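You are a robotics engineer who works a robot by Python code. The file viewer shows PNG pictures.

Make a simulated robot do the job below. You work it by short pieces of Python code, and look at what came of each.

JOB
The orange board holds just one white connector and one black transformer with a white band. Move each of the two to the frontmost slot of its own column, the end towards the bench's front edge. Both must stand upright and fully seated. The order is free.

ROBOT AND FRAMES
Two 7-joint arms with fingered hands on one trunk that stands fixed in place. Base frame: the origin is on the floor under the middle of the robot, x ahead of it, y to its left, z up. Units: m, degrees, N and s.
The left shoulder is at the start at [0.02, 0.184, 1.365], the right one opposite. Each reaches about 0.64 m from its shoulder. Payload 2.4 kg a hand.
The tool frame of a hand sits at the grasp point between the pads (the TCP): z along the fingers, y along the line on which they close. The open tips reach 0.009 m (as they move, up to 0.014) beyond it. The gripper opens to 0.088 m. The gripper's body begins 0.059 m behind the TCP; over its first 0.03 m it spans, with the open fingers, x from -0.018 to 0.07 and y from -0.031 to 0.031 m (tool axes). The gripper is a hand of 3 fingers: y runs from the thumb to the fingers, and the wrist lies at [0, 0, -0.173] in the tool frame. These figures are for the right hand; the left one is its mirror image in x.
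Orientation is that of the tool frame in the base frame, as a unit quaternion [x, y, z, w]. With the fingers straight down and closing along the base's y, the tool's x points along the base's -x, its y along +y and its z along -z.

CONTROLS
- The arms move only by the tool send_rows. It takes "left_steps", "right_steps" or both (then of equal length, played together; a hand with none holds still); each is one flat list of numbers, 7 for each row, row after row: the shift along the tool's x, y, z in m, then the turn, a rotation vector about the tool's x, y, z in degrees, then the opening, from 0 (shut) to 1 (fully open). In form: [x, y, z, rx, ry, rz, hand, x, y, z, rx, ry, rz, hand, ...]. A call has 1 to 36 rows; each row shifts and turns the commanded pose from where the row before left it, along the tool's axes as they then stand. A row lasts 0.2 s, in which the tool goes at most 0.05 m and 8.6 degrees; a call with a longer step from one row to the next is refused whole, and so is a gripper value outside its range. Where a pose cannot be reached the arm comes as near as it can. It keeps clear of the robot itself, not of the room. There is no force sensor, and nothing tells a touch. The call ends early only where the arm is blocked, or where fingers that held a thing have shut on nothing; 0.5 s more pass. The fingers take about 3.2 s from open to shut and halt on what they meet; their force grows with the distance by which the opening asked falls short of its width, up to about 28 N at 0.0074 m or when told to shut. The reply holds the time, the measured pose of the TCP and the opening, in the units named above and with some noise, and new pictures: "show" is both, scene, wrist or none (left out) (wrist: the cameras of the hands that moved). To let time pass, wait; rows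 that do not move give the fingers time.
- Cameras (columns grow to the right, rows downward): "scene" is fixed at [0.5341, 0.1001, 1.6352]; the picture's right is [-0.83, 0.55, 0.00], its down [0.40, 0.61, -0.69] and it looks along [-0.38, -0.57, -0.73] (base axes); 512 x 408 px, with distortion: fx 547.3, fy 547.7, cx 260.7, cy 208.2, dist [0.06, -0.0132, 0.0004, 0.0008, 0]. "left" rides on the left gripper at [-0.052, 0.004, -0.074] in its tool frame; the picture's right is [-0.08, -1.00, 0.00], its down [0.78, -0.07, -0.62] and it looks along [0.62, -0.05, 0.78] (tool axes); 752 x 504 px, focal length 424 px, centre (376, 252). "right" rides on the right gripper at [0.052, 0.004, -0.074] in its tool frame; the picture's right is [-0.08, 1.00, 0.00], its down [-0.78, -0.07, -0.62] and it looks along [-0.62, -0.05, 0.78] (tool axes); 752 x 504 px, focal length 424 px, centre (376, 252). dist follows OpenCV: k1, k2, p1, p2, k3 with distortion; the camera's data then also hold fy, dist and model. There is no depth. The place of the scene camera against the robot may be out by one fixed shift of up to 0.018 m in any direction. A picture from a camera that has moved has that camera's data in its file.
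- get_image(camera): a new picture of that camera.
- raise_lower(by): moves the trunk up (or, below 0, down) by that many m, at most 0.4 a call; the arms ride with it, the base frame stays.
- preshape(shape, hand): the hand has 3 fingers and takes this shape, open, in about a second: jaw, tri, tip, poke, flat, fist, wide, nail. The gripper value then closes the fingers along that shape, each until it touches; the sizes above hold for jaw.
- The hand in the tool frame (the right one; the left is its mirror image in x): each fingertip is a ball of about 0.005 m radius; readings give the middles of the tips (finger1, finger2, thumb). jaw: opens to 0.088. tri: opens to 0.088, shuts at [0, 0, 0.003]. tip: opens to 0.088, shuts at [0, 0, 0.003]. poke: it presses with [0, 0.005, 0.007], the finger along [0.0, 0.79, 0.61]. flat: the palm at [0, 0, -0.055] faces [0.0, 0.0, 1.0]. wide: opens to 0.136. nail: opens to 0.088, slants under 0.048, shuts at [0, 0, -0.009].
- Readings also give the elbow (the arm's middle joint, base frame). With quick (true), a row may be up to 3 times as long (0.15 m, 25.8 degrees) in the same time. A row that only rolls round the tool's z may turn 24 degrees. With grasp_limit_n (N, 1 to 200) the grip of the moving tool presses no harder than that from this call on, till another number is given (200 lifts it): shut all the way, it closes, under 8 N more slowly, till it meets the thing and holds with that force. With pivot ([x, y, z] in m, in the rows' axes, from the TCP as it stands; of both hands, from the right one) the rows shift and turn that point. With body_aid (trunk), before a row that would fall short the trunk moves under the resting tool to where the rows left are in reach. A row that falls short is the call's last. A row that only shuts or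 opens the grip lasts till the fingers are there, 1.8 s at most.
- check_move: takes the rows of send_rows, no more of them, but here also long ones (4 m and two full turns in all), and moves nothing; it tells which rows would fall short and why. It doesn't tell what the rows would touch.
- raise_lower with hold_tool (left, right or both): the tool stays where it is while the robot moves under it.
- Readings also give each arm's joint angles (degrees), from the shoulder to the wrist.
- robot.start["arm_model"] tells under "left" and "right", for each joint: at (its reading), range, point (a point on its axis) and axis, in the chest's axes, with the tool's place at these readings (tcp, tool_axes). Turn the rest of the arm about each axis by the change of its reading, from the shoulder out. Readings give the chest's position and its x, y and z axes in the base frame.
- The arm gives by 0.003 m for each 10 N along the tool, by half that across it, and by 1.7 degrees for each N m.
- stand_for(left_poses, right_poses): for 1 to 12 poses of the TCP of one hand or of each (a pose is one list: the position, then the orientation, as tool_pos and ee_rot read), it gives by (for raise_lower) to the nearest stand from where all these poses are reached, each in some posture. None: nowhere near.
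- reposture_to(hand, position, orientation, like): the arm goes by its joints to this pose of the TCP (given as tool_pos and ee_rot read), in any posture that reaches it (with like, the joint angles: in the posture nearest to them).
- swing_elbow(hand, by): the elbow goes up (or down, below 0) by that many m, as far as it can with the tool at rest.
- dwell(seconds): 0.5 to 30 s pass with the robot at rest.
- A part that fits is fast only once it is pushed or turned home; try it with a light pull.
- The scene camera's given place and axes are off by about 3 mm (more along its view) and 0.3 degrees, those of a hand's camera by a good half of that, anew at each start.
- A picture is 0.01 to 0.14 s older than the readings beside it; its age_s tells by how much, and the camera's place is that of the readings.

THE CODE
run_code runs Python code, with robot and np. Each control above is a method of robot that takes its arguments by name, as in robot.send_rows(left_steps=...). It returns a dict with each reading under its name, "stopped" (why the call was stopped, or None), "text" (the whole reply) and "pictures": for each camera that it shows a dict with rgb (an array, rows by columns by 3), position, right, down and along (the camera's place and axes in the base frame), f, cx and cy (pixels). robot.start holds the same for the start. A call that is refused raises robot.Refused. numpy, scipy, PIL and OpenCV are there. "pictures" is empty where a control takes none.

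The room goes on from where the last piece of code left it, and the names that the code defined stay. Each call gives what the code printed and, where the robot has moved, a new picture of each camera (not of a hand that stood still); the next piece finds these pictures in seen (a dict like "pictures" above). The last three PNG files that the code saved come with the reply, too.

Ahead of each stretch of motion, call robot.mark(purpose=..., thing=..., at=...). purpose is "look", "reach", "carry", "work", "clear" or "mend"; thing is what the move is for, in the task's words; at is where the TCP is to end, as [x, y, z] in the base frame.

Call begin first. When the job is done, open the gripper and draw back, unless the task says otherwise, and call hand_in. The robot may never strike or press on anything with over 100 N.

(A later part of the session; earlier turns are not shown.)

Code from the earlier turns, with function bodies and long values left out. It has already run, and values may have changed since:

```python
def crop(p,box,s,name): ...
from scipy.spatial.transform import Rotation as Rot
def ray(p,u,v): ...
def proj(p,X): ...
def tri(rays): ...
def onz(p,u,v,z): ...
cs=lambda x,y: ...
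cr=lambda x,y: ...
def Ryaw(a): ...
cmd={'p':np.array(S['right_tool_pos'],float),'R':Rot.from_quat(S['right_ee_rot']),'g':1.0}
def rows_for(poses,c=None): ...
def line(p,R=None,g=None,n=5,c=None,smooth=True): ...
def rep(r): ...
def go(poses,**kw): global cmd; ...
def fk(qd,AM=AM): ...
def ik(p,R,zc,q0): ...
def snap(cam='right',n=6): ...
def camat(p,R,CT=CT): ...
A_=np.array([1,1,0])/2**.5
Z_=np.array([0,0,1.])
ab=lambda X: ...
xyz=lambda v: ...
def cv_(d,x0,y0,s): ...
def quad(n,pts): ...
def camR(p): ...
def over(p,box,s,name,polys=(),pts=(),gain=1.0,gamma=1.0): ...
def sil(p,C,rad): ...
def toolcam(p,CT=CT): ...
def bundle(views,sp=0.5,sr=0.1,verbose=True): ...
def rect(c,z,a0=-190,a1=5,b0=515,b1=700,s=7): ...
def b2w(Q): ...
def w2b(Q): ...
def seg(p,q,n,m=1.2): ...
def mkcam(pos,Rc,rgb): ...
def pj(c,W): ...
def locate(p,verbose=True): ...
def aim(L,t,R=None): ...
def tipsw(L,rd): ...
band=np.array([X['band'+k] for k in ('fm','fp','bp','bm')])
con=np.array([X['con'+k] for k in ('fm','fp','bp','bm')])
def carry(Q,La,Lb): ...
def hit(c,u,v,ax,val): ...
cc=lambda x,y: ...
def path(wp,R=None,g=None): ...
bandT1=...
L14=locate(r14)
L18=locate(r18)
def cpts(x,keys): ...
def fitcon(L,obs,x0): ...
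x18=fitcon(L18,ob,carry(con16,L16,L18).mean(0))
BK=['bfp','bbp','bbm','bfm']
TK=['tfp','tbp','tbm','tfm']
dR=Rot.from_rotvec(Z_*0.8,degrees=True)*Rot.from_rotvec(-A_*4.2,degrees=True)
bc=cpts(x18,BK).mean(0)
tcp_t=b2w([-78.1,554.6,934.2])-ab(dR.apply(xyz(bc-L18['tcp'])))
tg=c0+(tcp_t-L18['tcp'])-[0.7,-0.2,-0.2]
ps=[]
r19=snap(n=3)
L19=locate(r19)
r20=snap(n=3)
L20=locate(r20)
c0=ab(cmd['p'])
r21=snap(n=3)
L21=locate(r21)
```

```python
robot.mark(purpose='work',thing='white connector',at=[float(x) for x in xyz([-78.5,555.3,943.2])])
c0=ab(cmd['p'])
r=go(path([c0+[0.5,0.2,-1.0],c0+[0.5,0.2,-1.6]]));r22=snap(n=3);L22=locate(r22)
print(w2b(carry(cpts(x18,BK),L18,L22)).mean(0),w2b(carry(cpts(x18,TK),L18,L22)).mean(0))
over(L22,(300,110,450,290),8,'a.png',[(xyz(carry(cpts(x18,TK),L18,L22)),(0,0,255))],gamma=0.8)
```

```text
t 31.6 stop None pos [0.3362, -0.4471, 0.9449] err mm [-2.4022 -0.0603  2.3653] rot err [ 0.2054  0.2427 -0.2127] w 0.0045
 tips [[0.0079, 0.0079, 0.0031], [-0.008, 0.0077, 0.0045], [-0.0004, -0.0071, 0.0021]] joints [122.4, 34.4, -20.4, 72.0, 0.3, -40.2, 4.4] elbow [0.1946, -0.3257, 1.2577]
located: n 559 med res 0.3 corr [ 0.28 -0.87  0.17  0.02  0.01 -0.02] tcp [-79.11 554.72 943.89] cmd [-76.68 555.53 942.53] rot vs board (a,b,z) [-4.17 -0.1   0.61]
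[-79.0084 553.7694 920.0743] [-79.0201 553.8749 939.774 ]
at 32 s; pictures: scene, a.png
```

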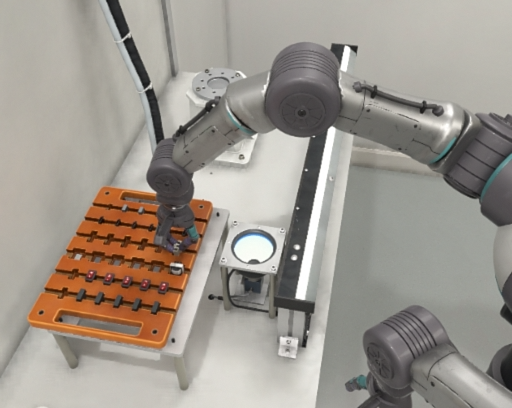

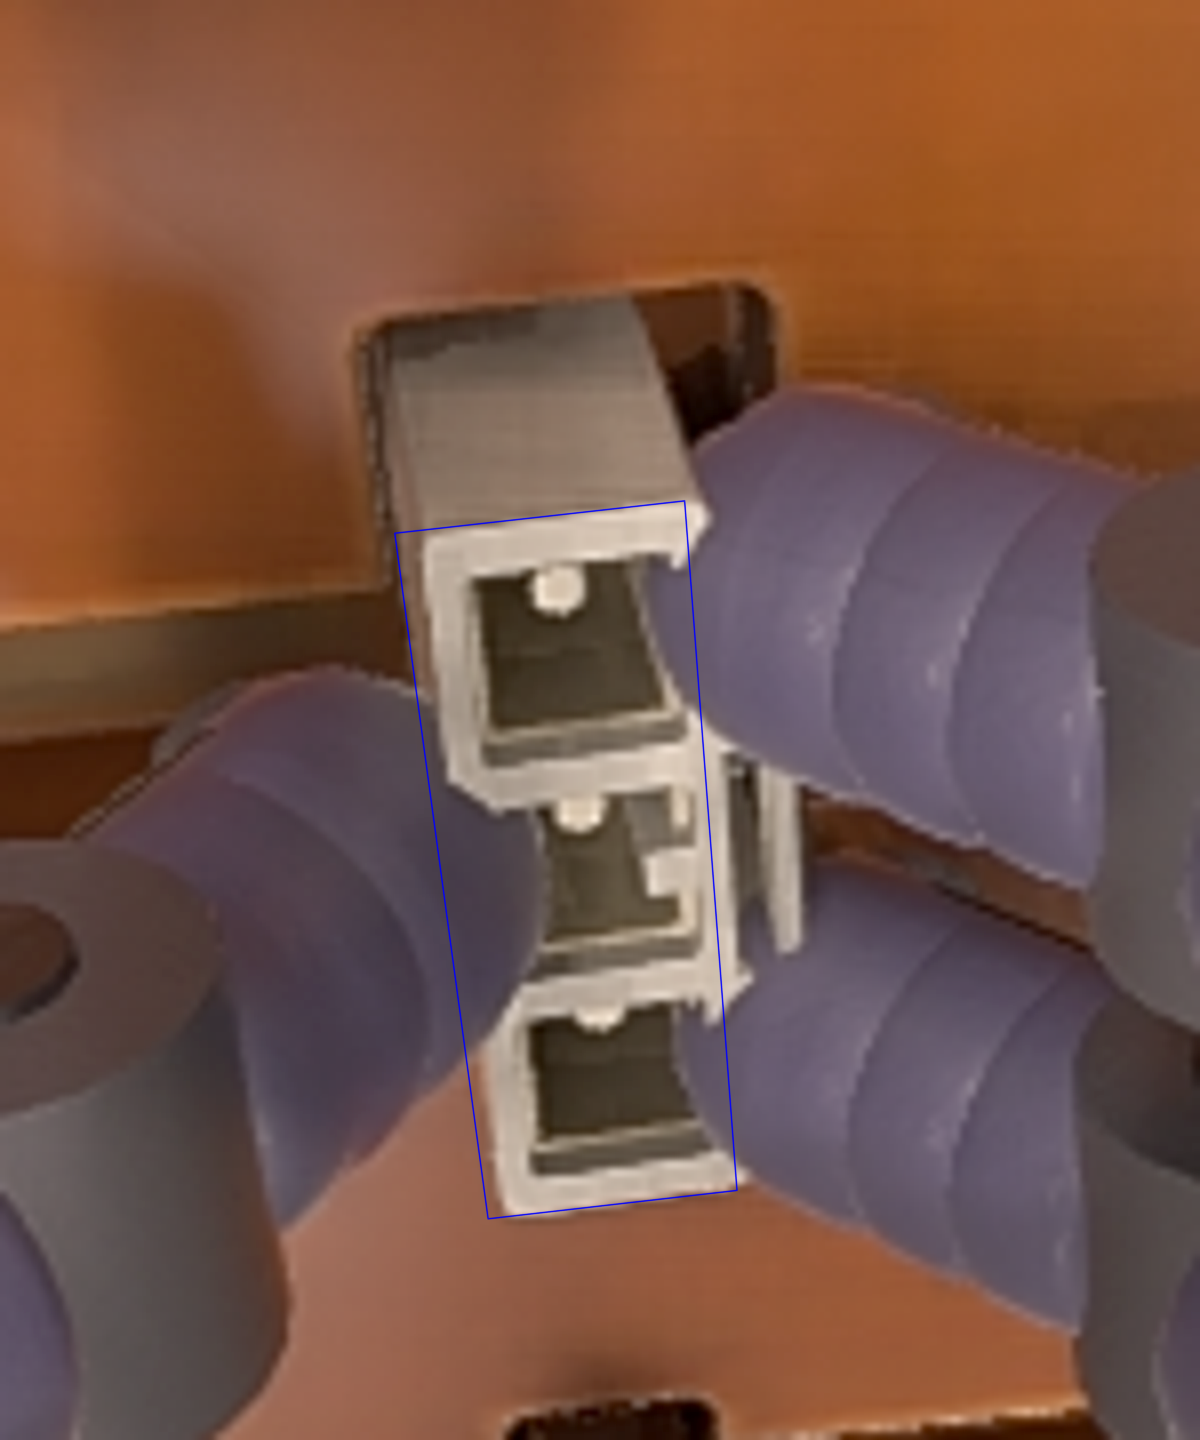

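```python
robot.mark(purpose='clear',thing='white connector',at=[float(x) for x in xyz([-78.5,555.3,953])])
c0=ab(cmd['p'])
r=go(path([c0+[-0.5,0,1.8],c0+[-0.5,0,1.8],c0+[-0.5,0,6],c0+[-0.5,0,12]],g=0.24));r23=snap(n=3);L23=locate(r23)
over(L23,(300,110,450,290),8,'a.png',gamma=0.8)
```

```text
t 32.9 stop None pos [0.3365, -0.4464, 0.9515] err mm [-1.7487  0.9933 -3.0347] rot err [ 0.2504  0.1374 -0.2087] w 0.02
 tips [[0.0081, 0.0162, 0.0047], [-0.0082, 0.0167, 0.0037], [0.0007, -0.0158, 0.0025]] joints [124.5, 33.7, -21.5, 73.2, 0.1, -40.8, 4.6] elbow [0.1942, -0.3251, 1.2653]
located: n 655 med res 0.3 corr [ 1.23 -1.04  0.54  0.04 -0.03  0.04] tcp [-77.89 554.24 952.94] cmd [-77.18 555.53 954.53] rot vs board (a,b,z) [-4.14 -0.07  0.58]
at 33 s; pictures: scene, right, a.png
```

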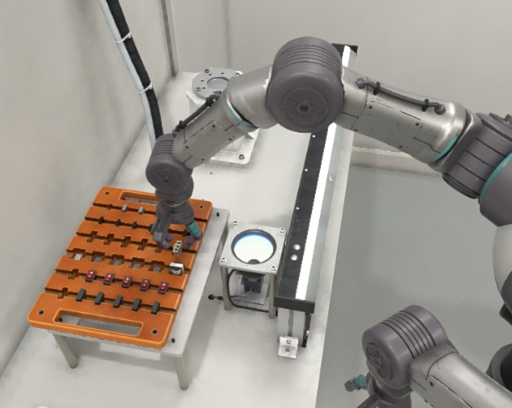

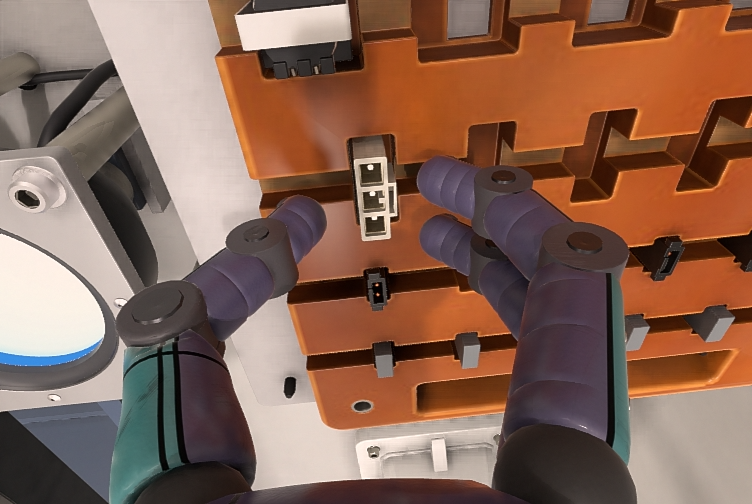

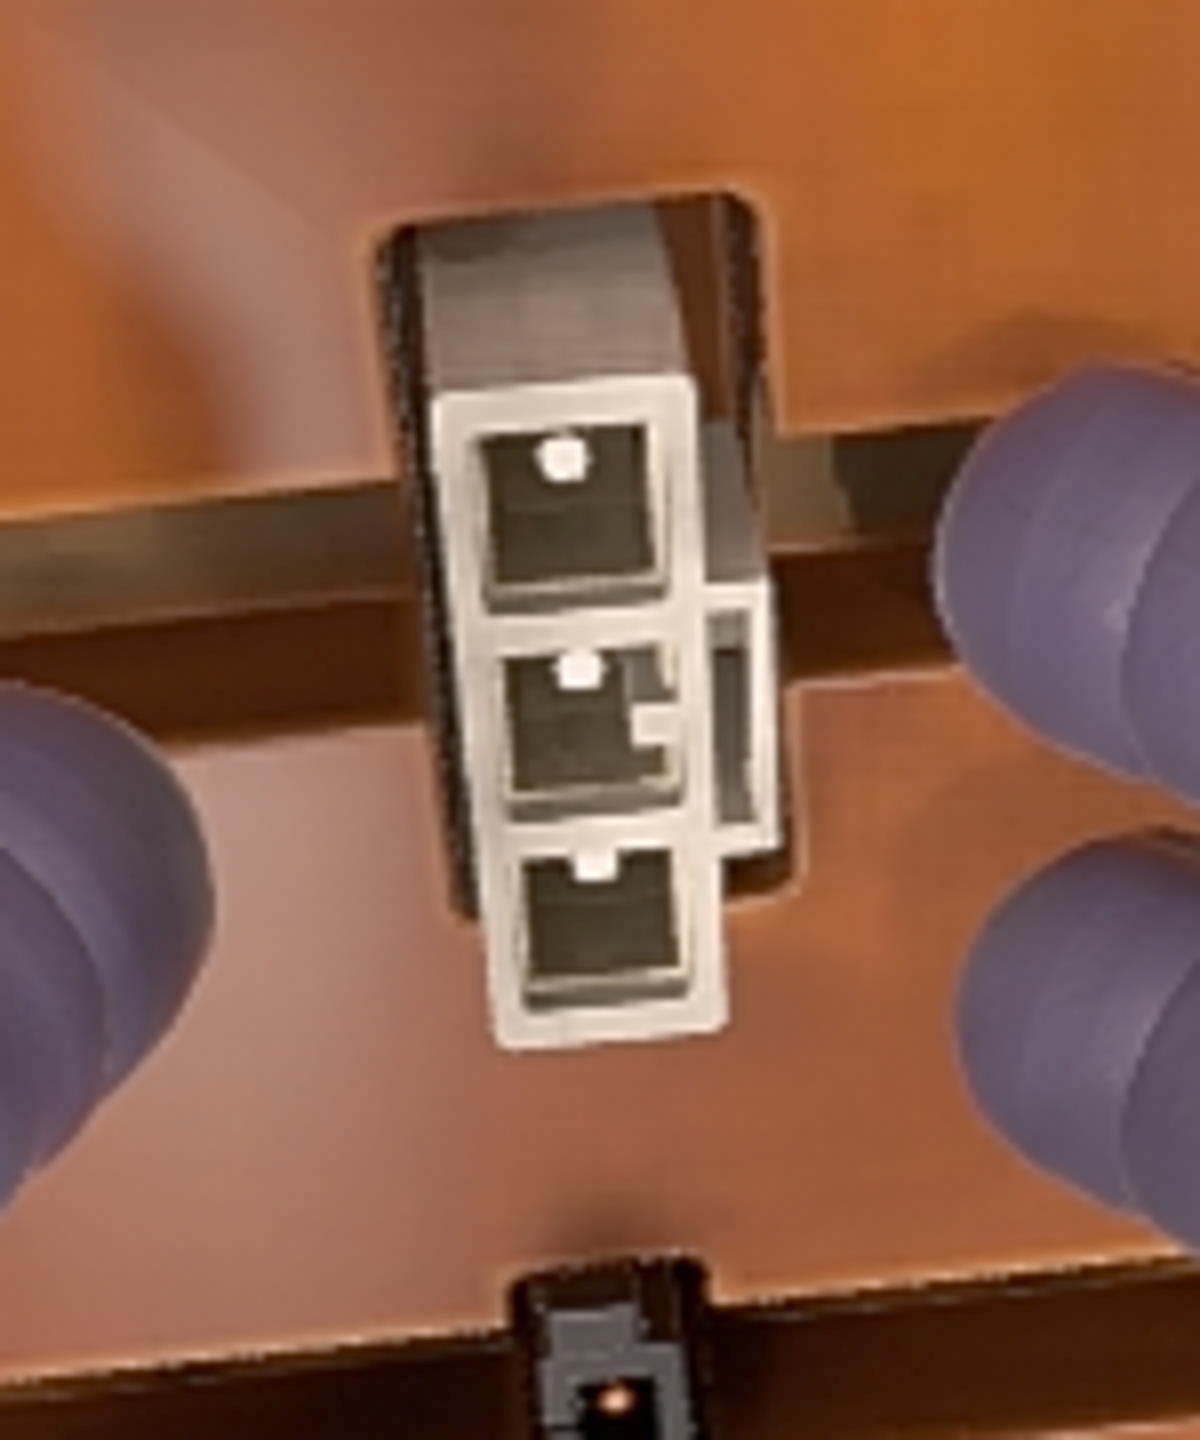

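```python
ob23=cv_(dict(tfp=(432,397),tbp=(694,371),tbm=(729,1030),tfm=(497,1053)),300,110,8)
Q=np.array([hit(L23,*ob23[k],2,939.23) for k in TK]);print(w2b(Q),w2b(Q).mean(0))
c0=ab(cmd['p']);tg=np.array([-45,520,1035.])
robot.mark(purpose='clear',thing='white connector',at=[float(x) for x in xyz(tg)])
ps=[]
for s,h,g in ((0,0.1,0.3),(0.03,0.26,0.42),(0.12,0.44,0.55),(0.3,0.62,0.7),(0.55,0.78,0.85),(0.78,0.9,1.0),(0.94,0.975,1.0),(1,1,1.0)):
    w=c0+(tg-c0)*s;w[2]=c0[2]+(tg[2]-c0[2])*h;ps.append((xyz(w),cmd['R'],g))
r=go(ps);r24=snap(n=3);L24=locate(r24)
u=pj(L24,xyz([-60,550,935])).astype(int);print(u)
over(L24,(u[0]-70,u[1]-80,u[0]+70,u[1]+80),8,'a.png',[(xyz(Q),(0,0,255)),(xyz(bandT1+[-0.8,-0.3,0]),(0,0,255))],gamma=0.8)
sc=snap('scene',4);crop(sc,(20,170,240,360),5,'b.png')
```

```text
[[-67.3835 550.8033 939.23  ]
 [-67.4304 558.1652 939.23  ]
 [-90.4344 557.8453 939.23  ]
 [-90.3615 550.345  939.23  ]] [-78.9025 554.2897 939.23  ]
t 35.0 stop None pos [0.3366, -0.398, 1.0334] err mm [ 0.7243  1.5153 -1.6   ] rot err [ 0.252   0.1334 -0.3141] w 0.0796
 tips [[0.0076, 0.0475, 0.0048], [-0.0072, 0.048, 0.0034], [0.0002, -0.0473, 0.0036]] joints [140.9, 21.9, -26.3, 86.5, 0.4, -45.5, 10.1] elbow [0.1744, -0.2844, 1.3282]
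located: n 1055 med res 0.2 corr [ 1.13 -1.28  0.17 -0.02 -0.03 -0.07] tcp [ -43.62  521.09 1032.07] cmd [ -45.  520. 1035.] rot vs board (a,b,z) [-4.13 -0.18  0.56]
[430 121]
at 35 s; pictures: scene, right, a.png, b.png
```

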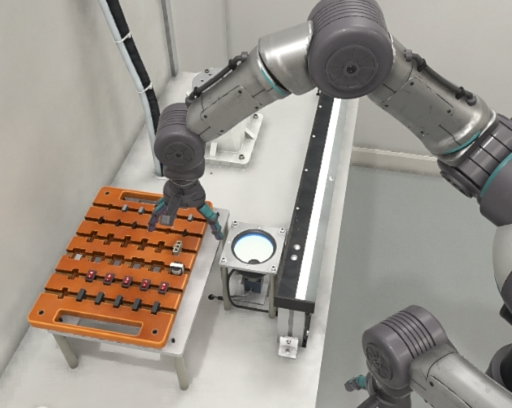

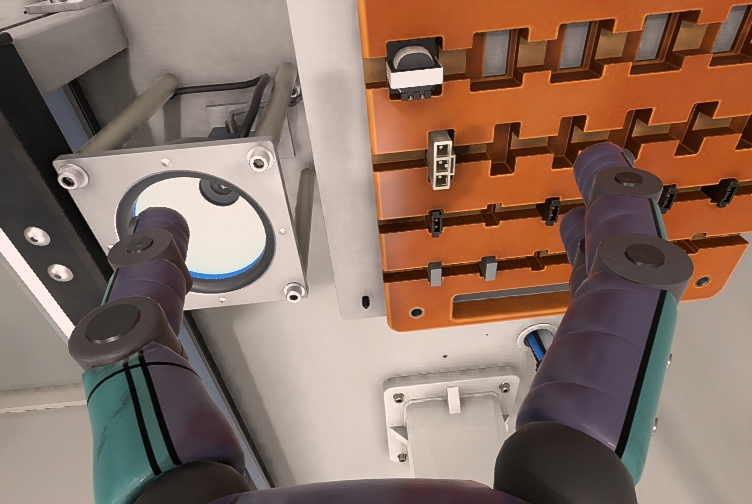

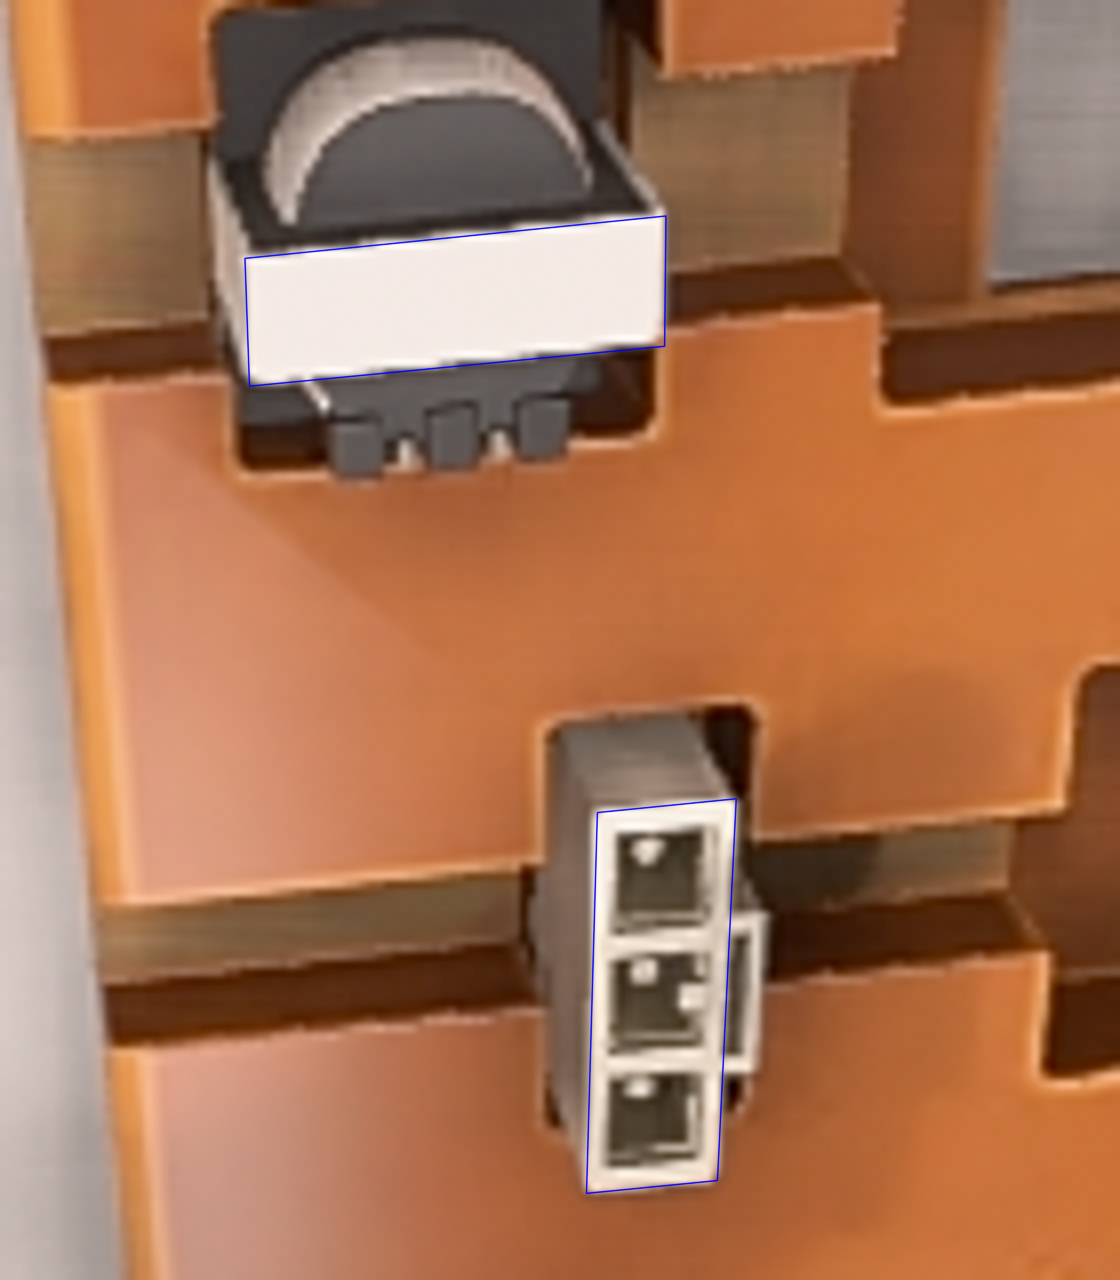

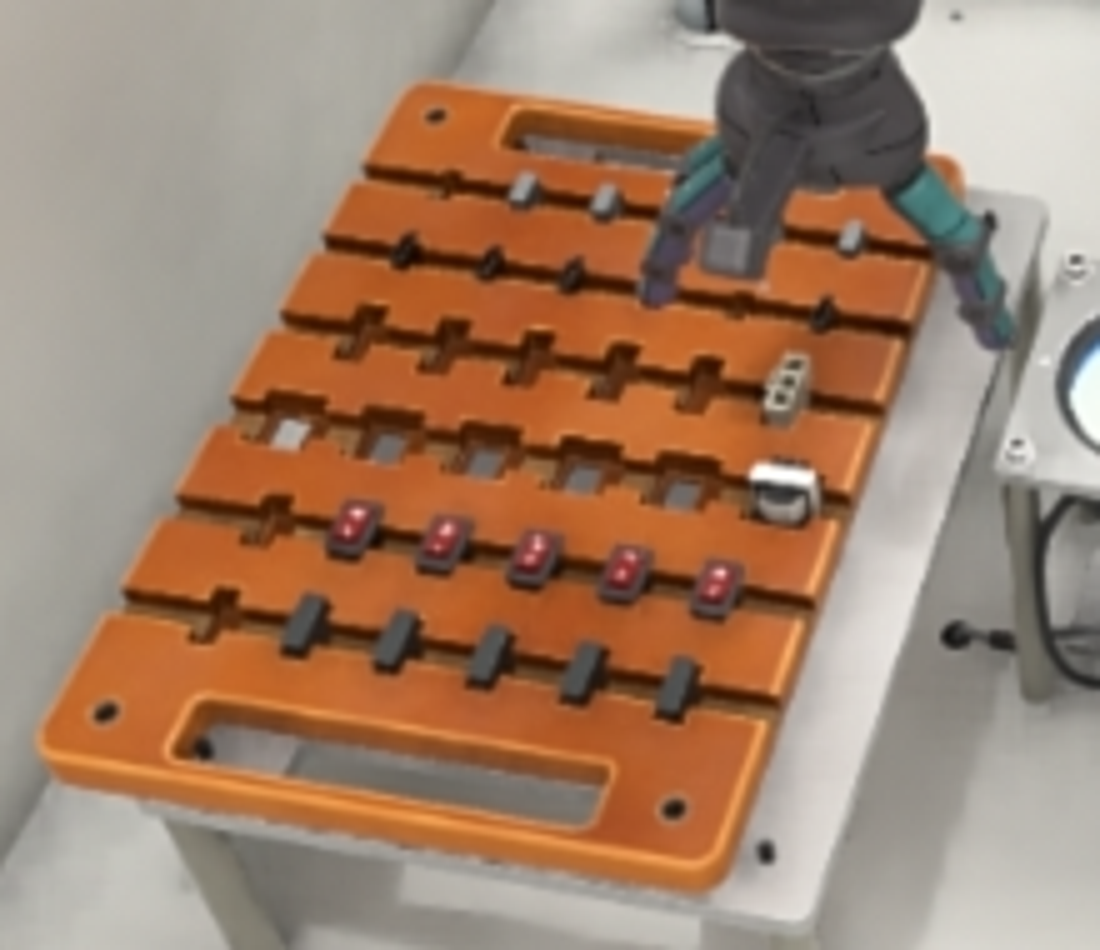

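```python
o24=cv_(dict(tfp=(597,812),tbp=(737,797),tbm=(718,1182),tfm=(586,1194)),360,41,8)
print('connector',[ab(tri([ray(L23,*ob23[k]),ray(L24,*o24[k])])[0]).round(2) for k in TK],'before',con[:,2].round(2))
b24=cv_(dict(fp=(247,257),bp=(666,215),bm=(665,345),fm=(250,386)),360,41,8)
b14=cv_(dict(fp=(73,258),bp=(752,178),bm=(838,401),fm=(188,474)),30,0,6)
print('band',[ab(tri([ray(L14,*b14[k]),ray(L24,*b24[k])])[0]).round(2) for k in b24],'before',band[:,2].round(2))
```

```text
connector [array([-67.46, 551.08, 939.25]), array([-67.21, 558.41, 939.66]), array([-90.57, 558.39, 939.15]), array([-90.58, 550.86, 939.1 ])] before [939.14 939.32 939.14 939.3 ]
band [array([-36.85, 533.61, 943.17]), array([-36.62, 553.04, 943.21]), array([-42.4 , 553.15, 943.26]), array([-42.68, 533.5 , 943.  ])] before [942.98 943.13 943.2  943.15]
at 35 s; pictures: none, as the robot has not moved
```

Request:
hand_in()

```text
Handed in.
```

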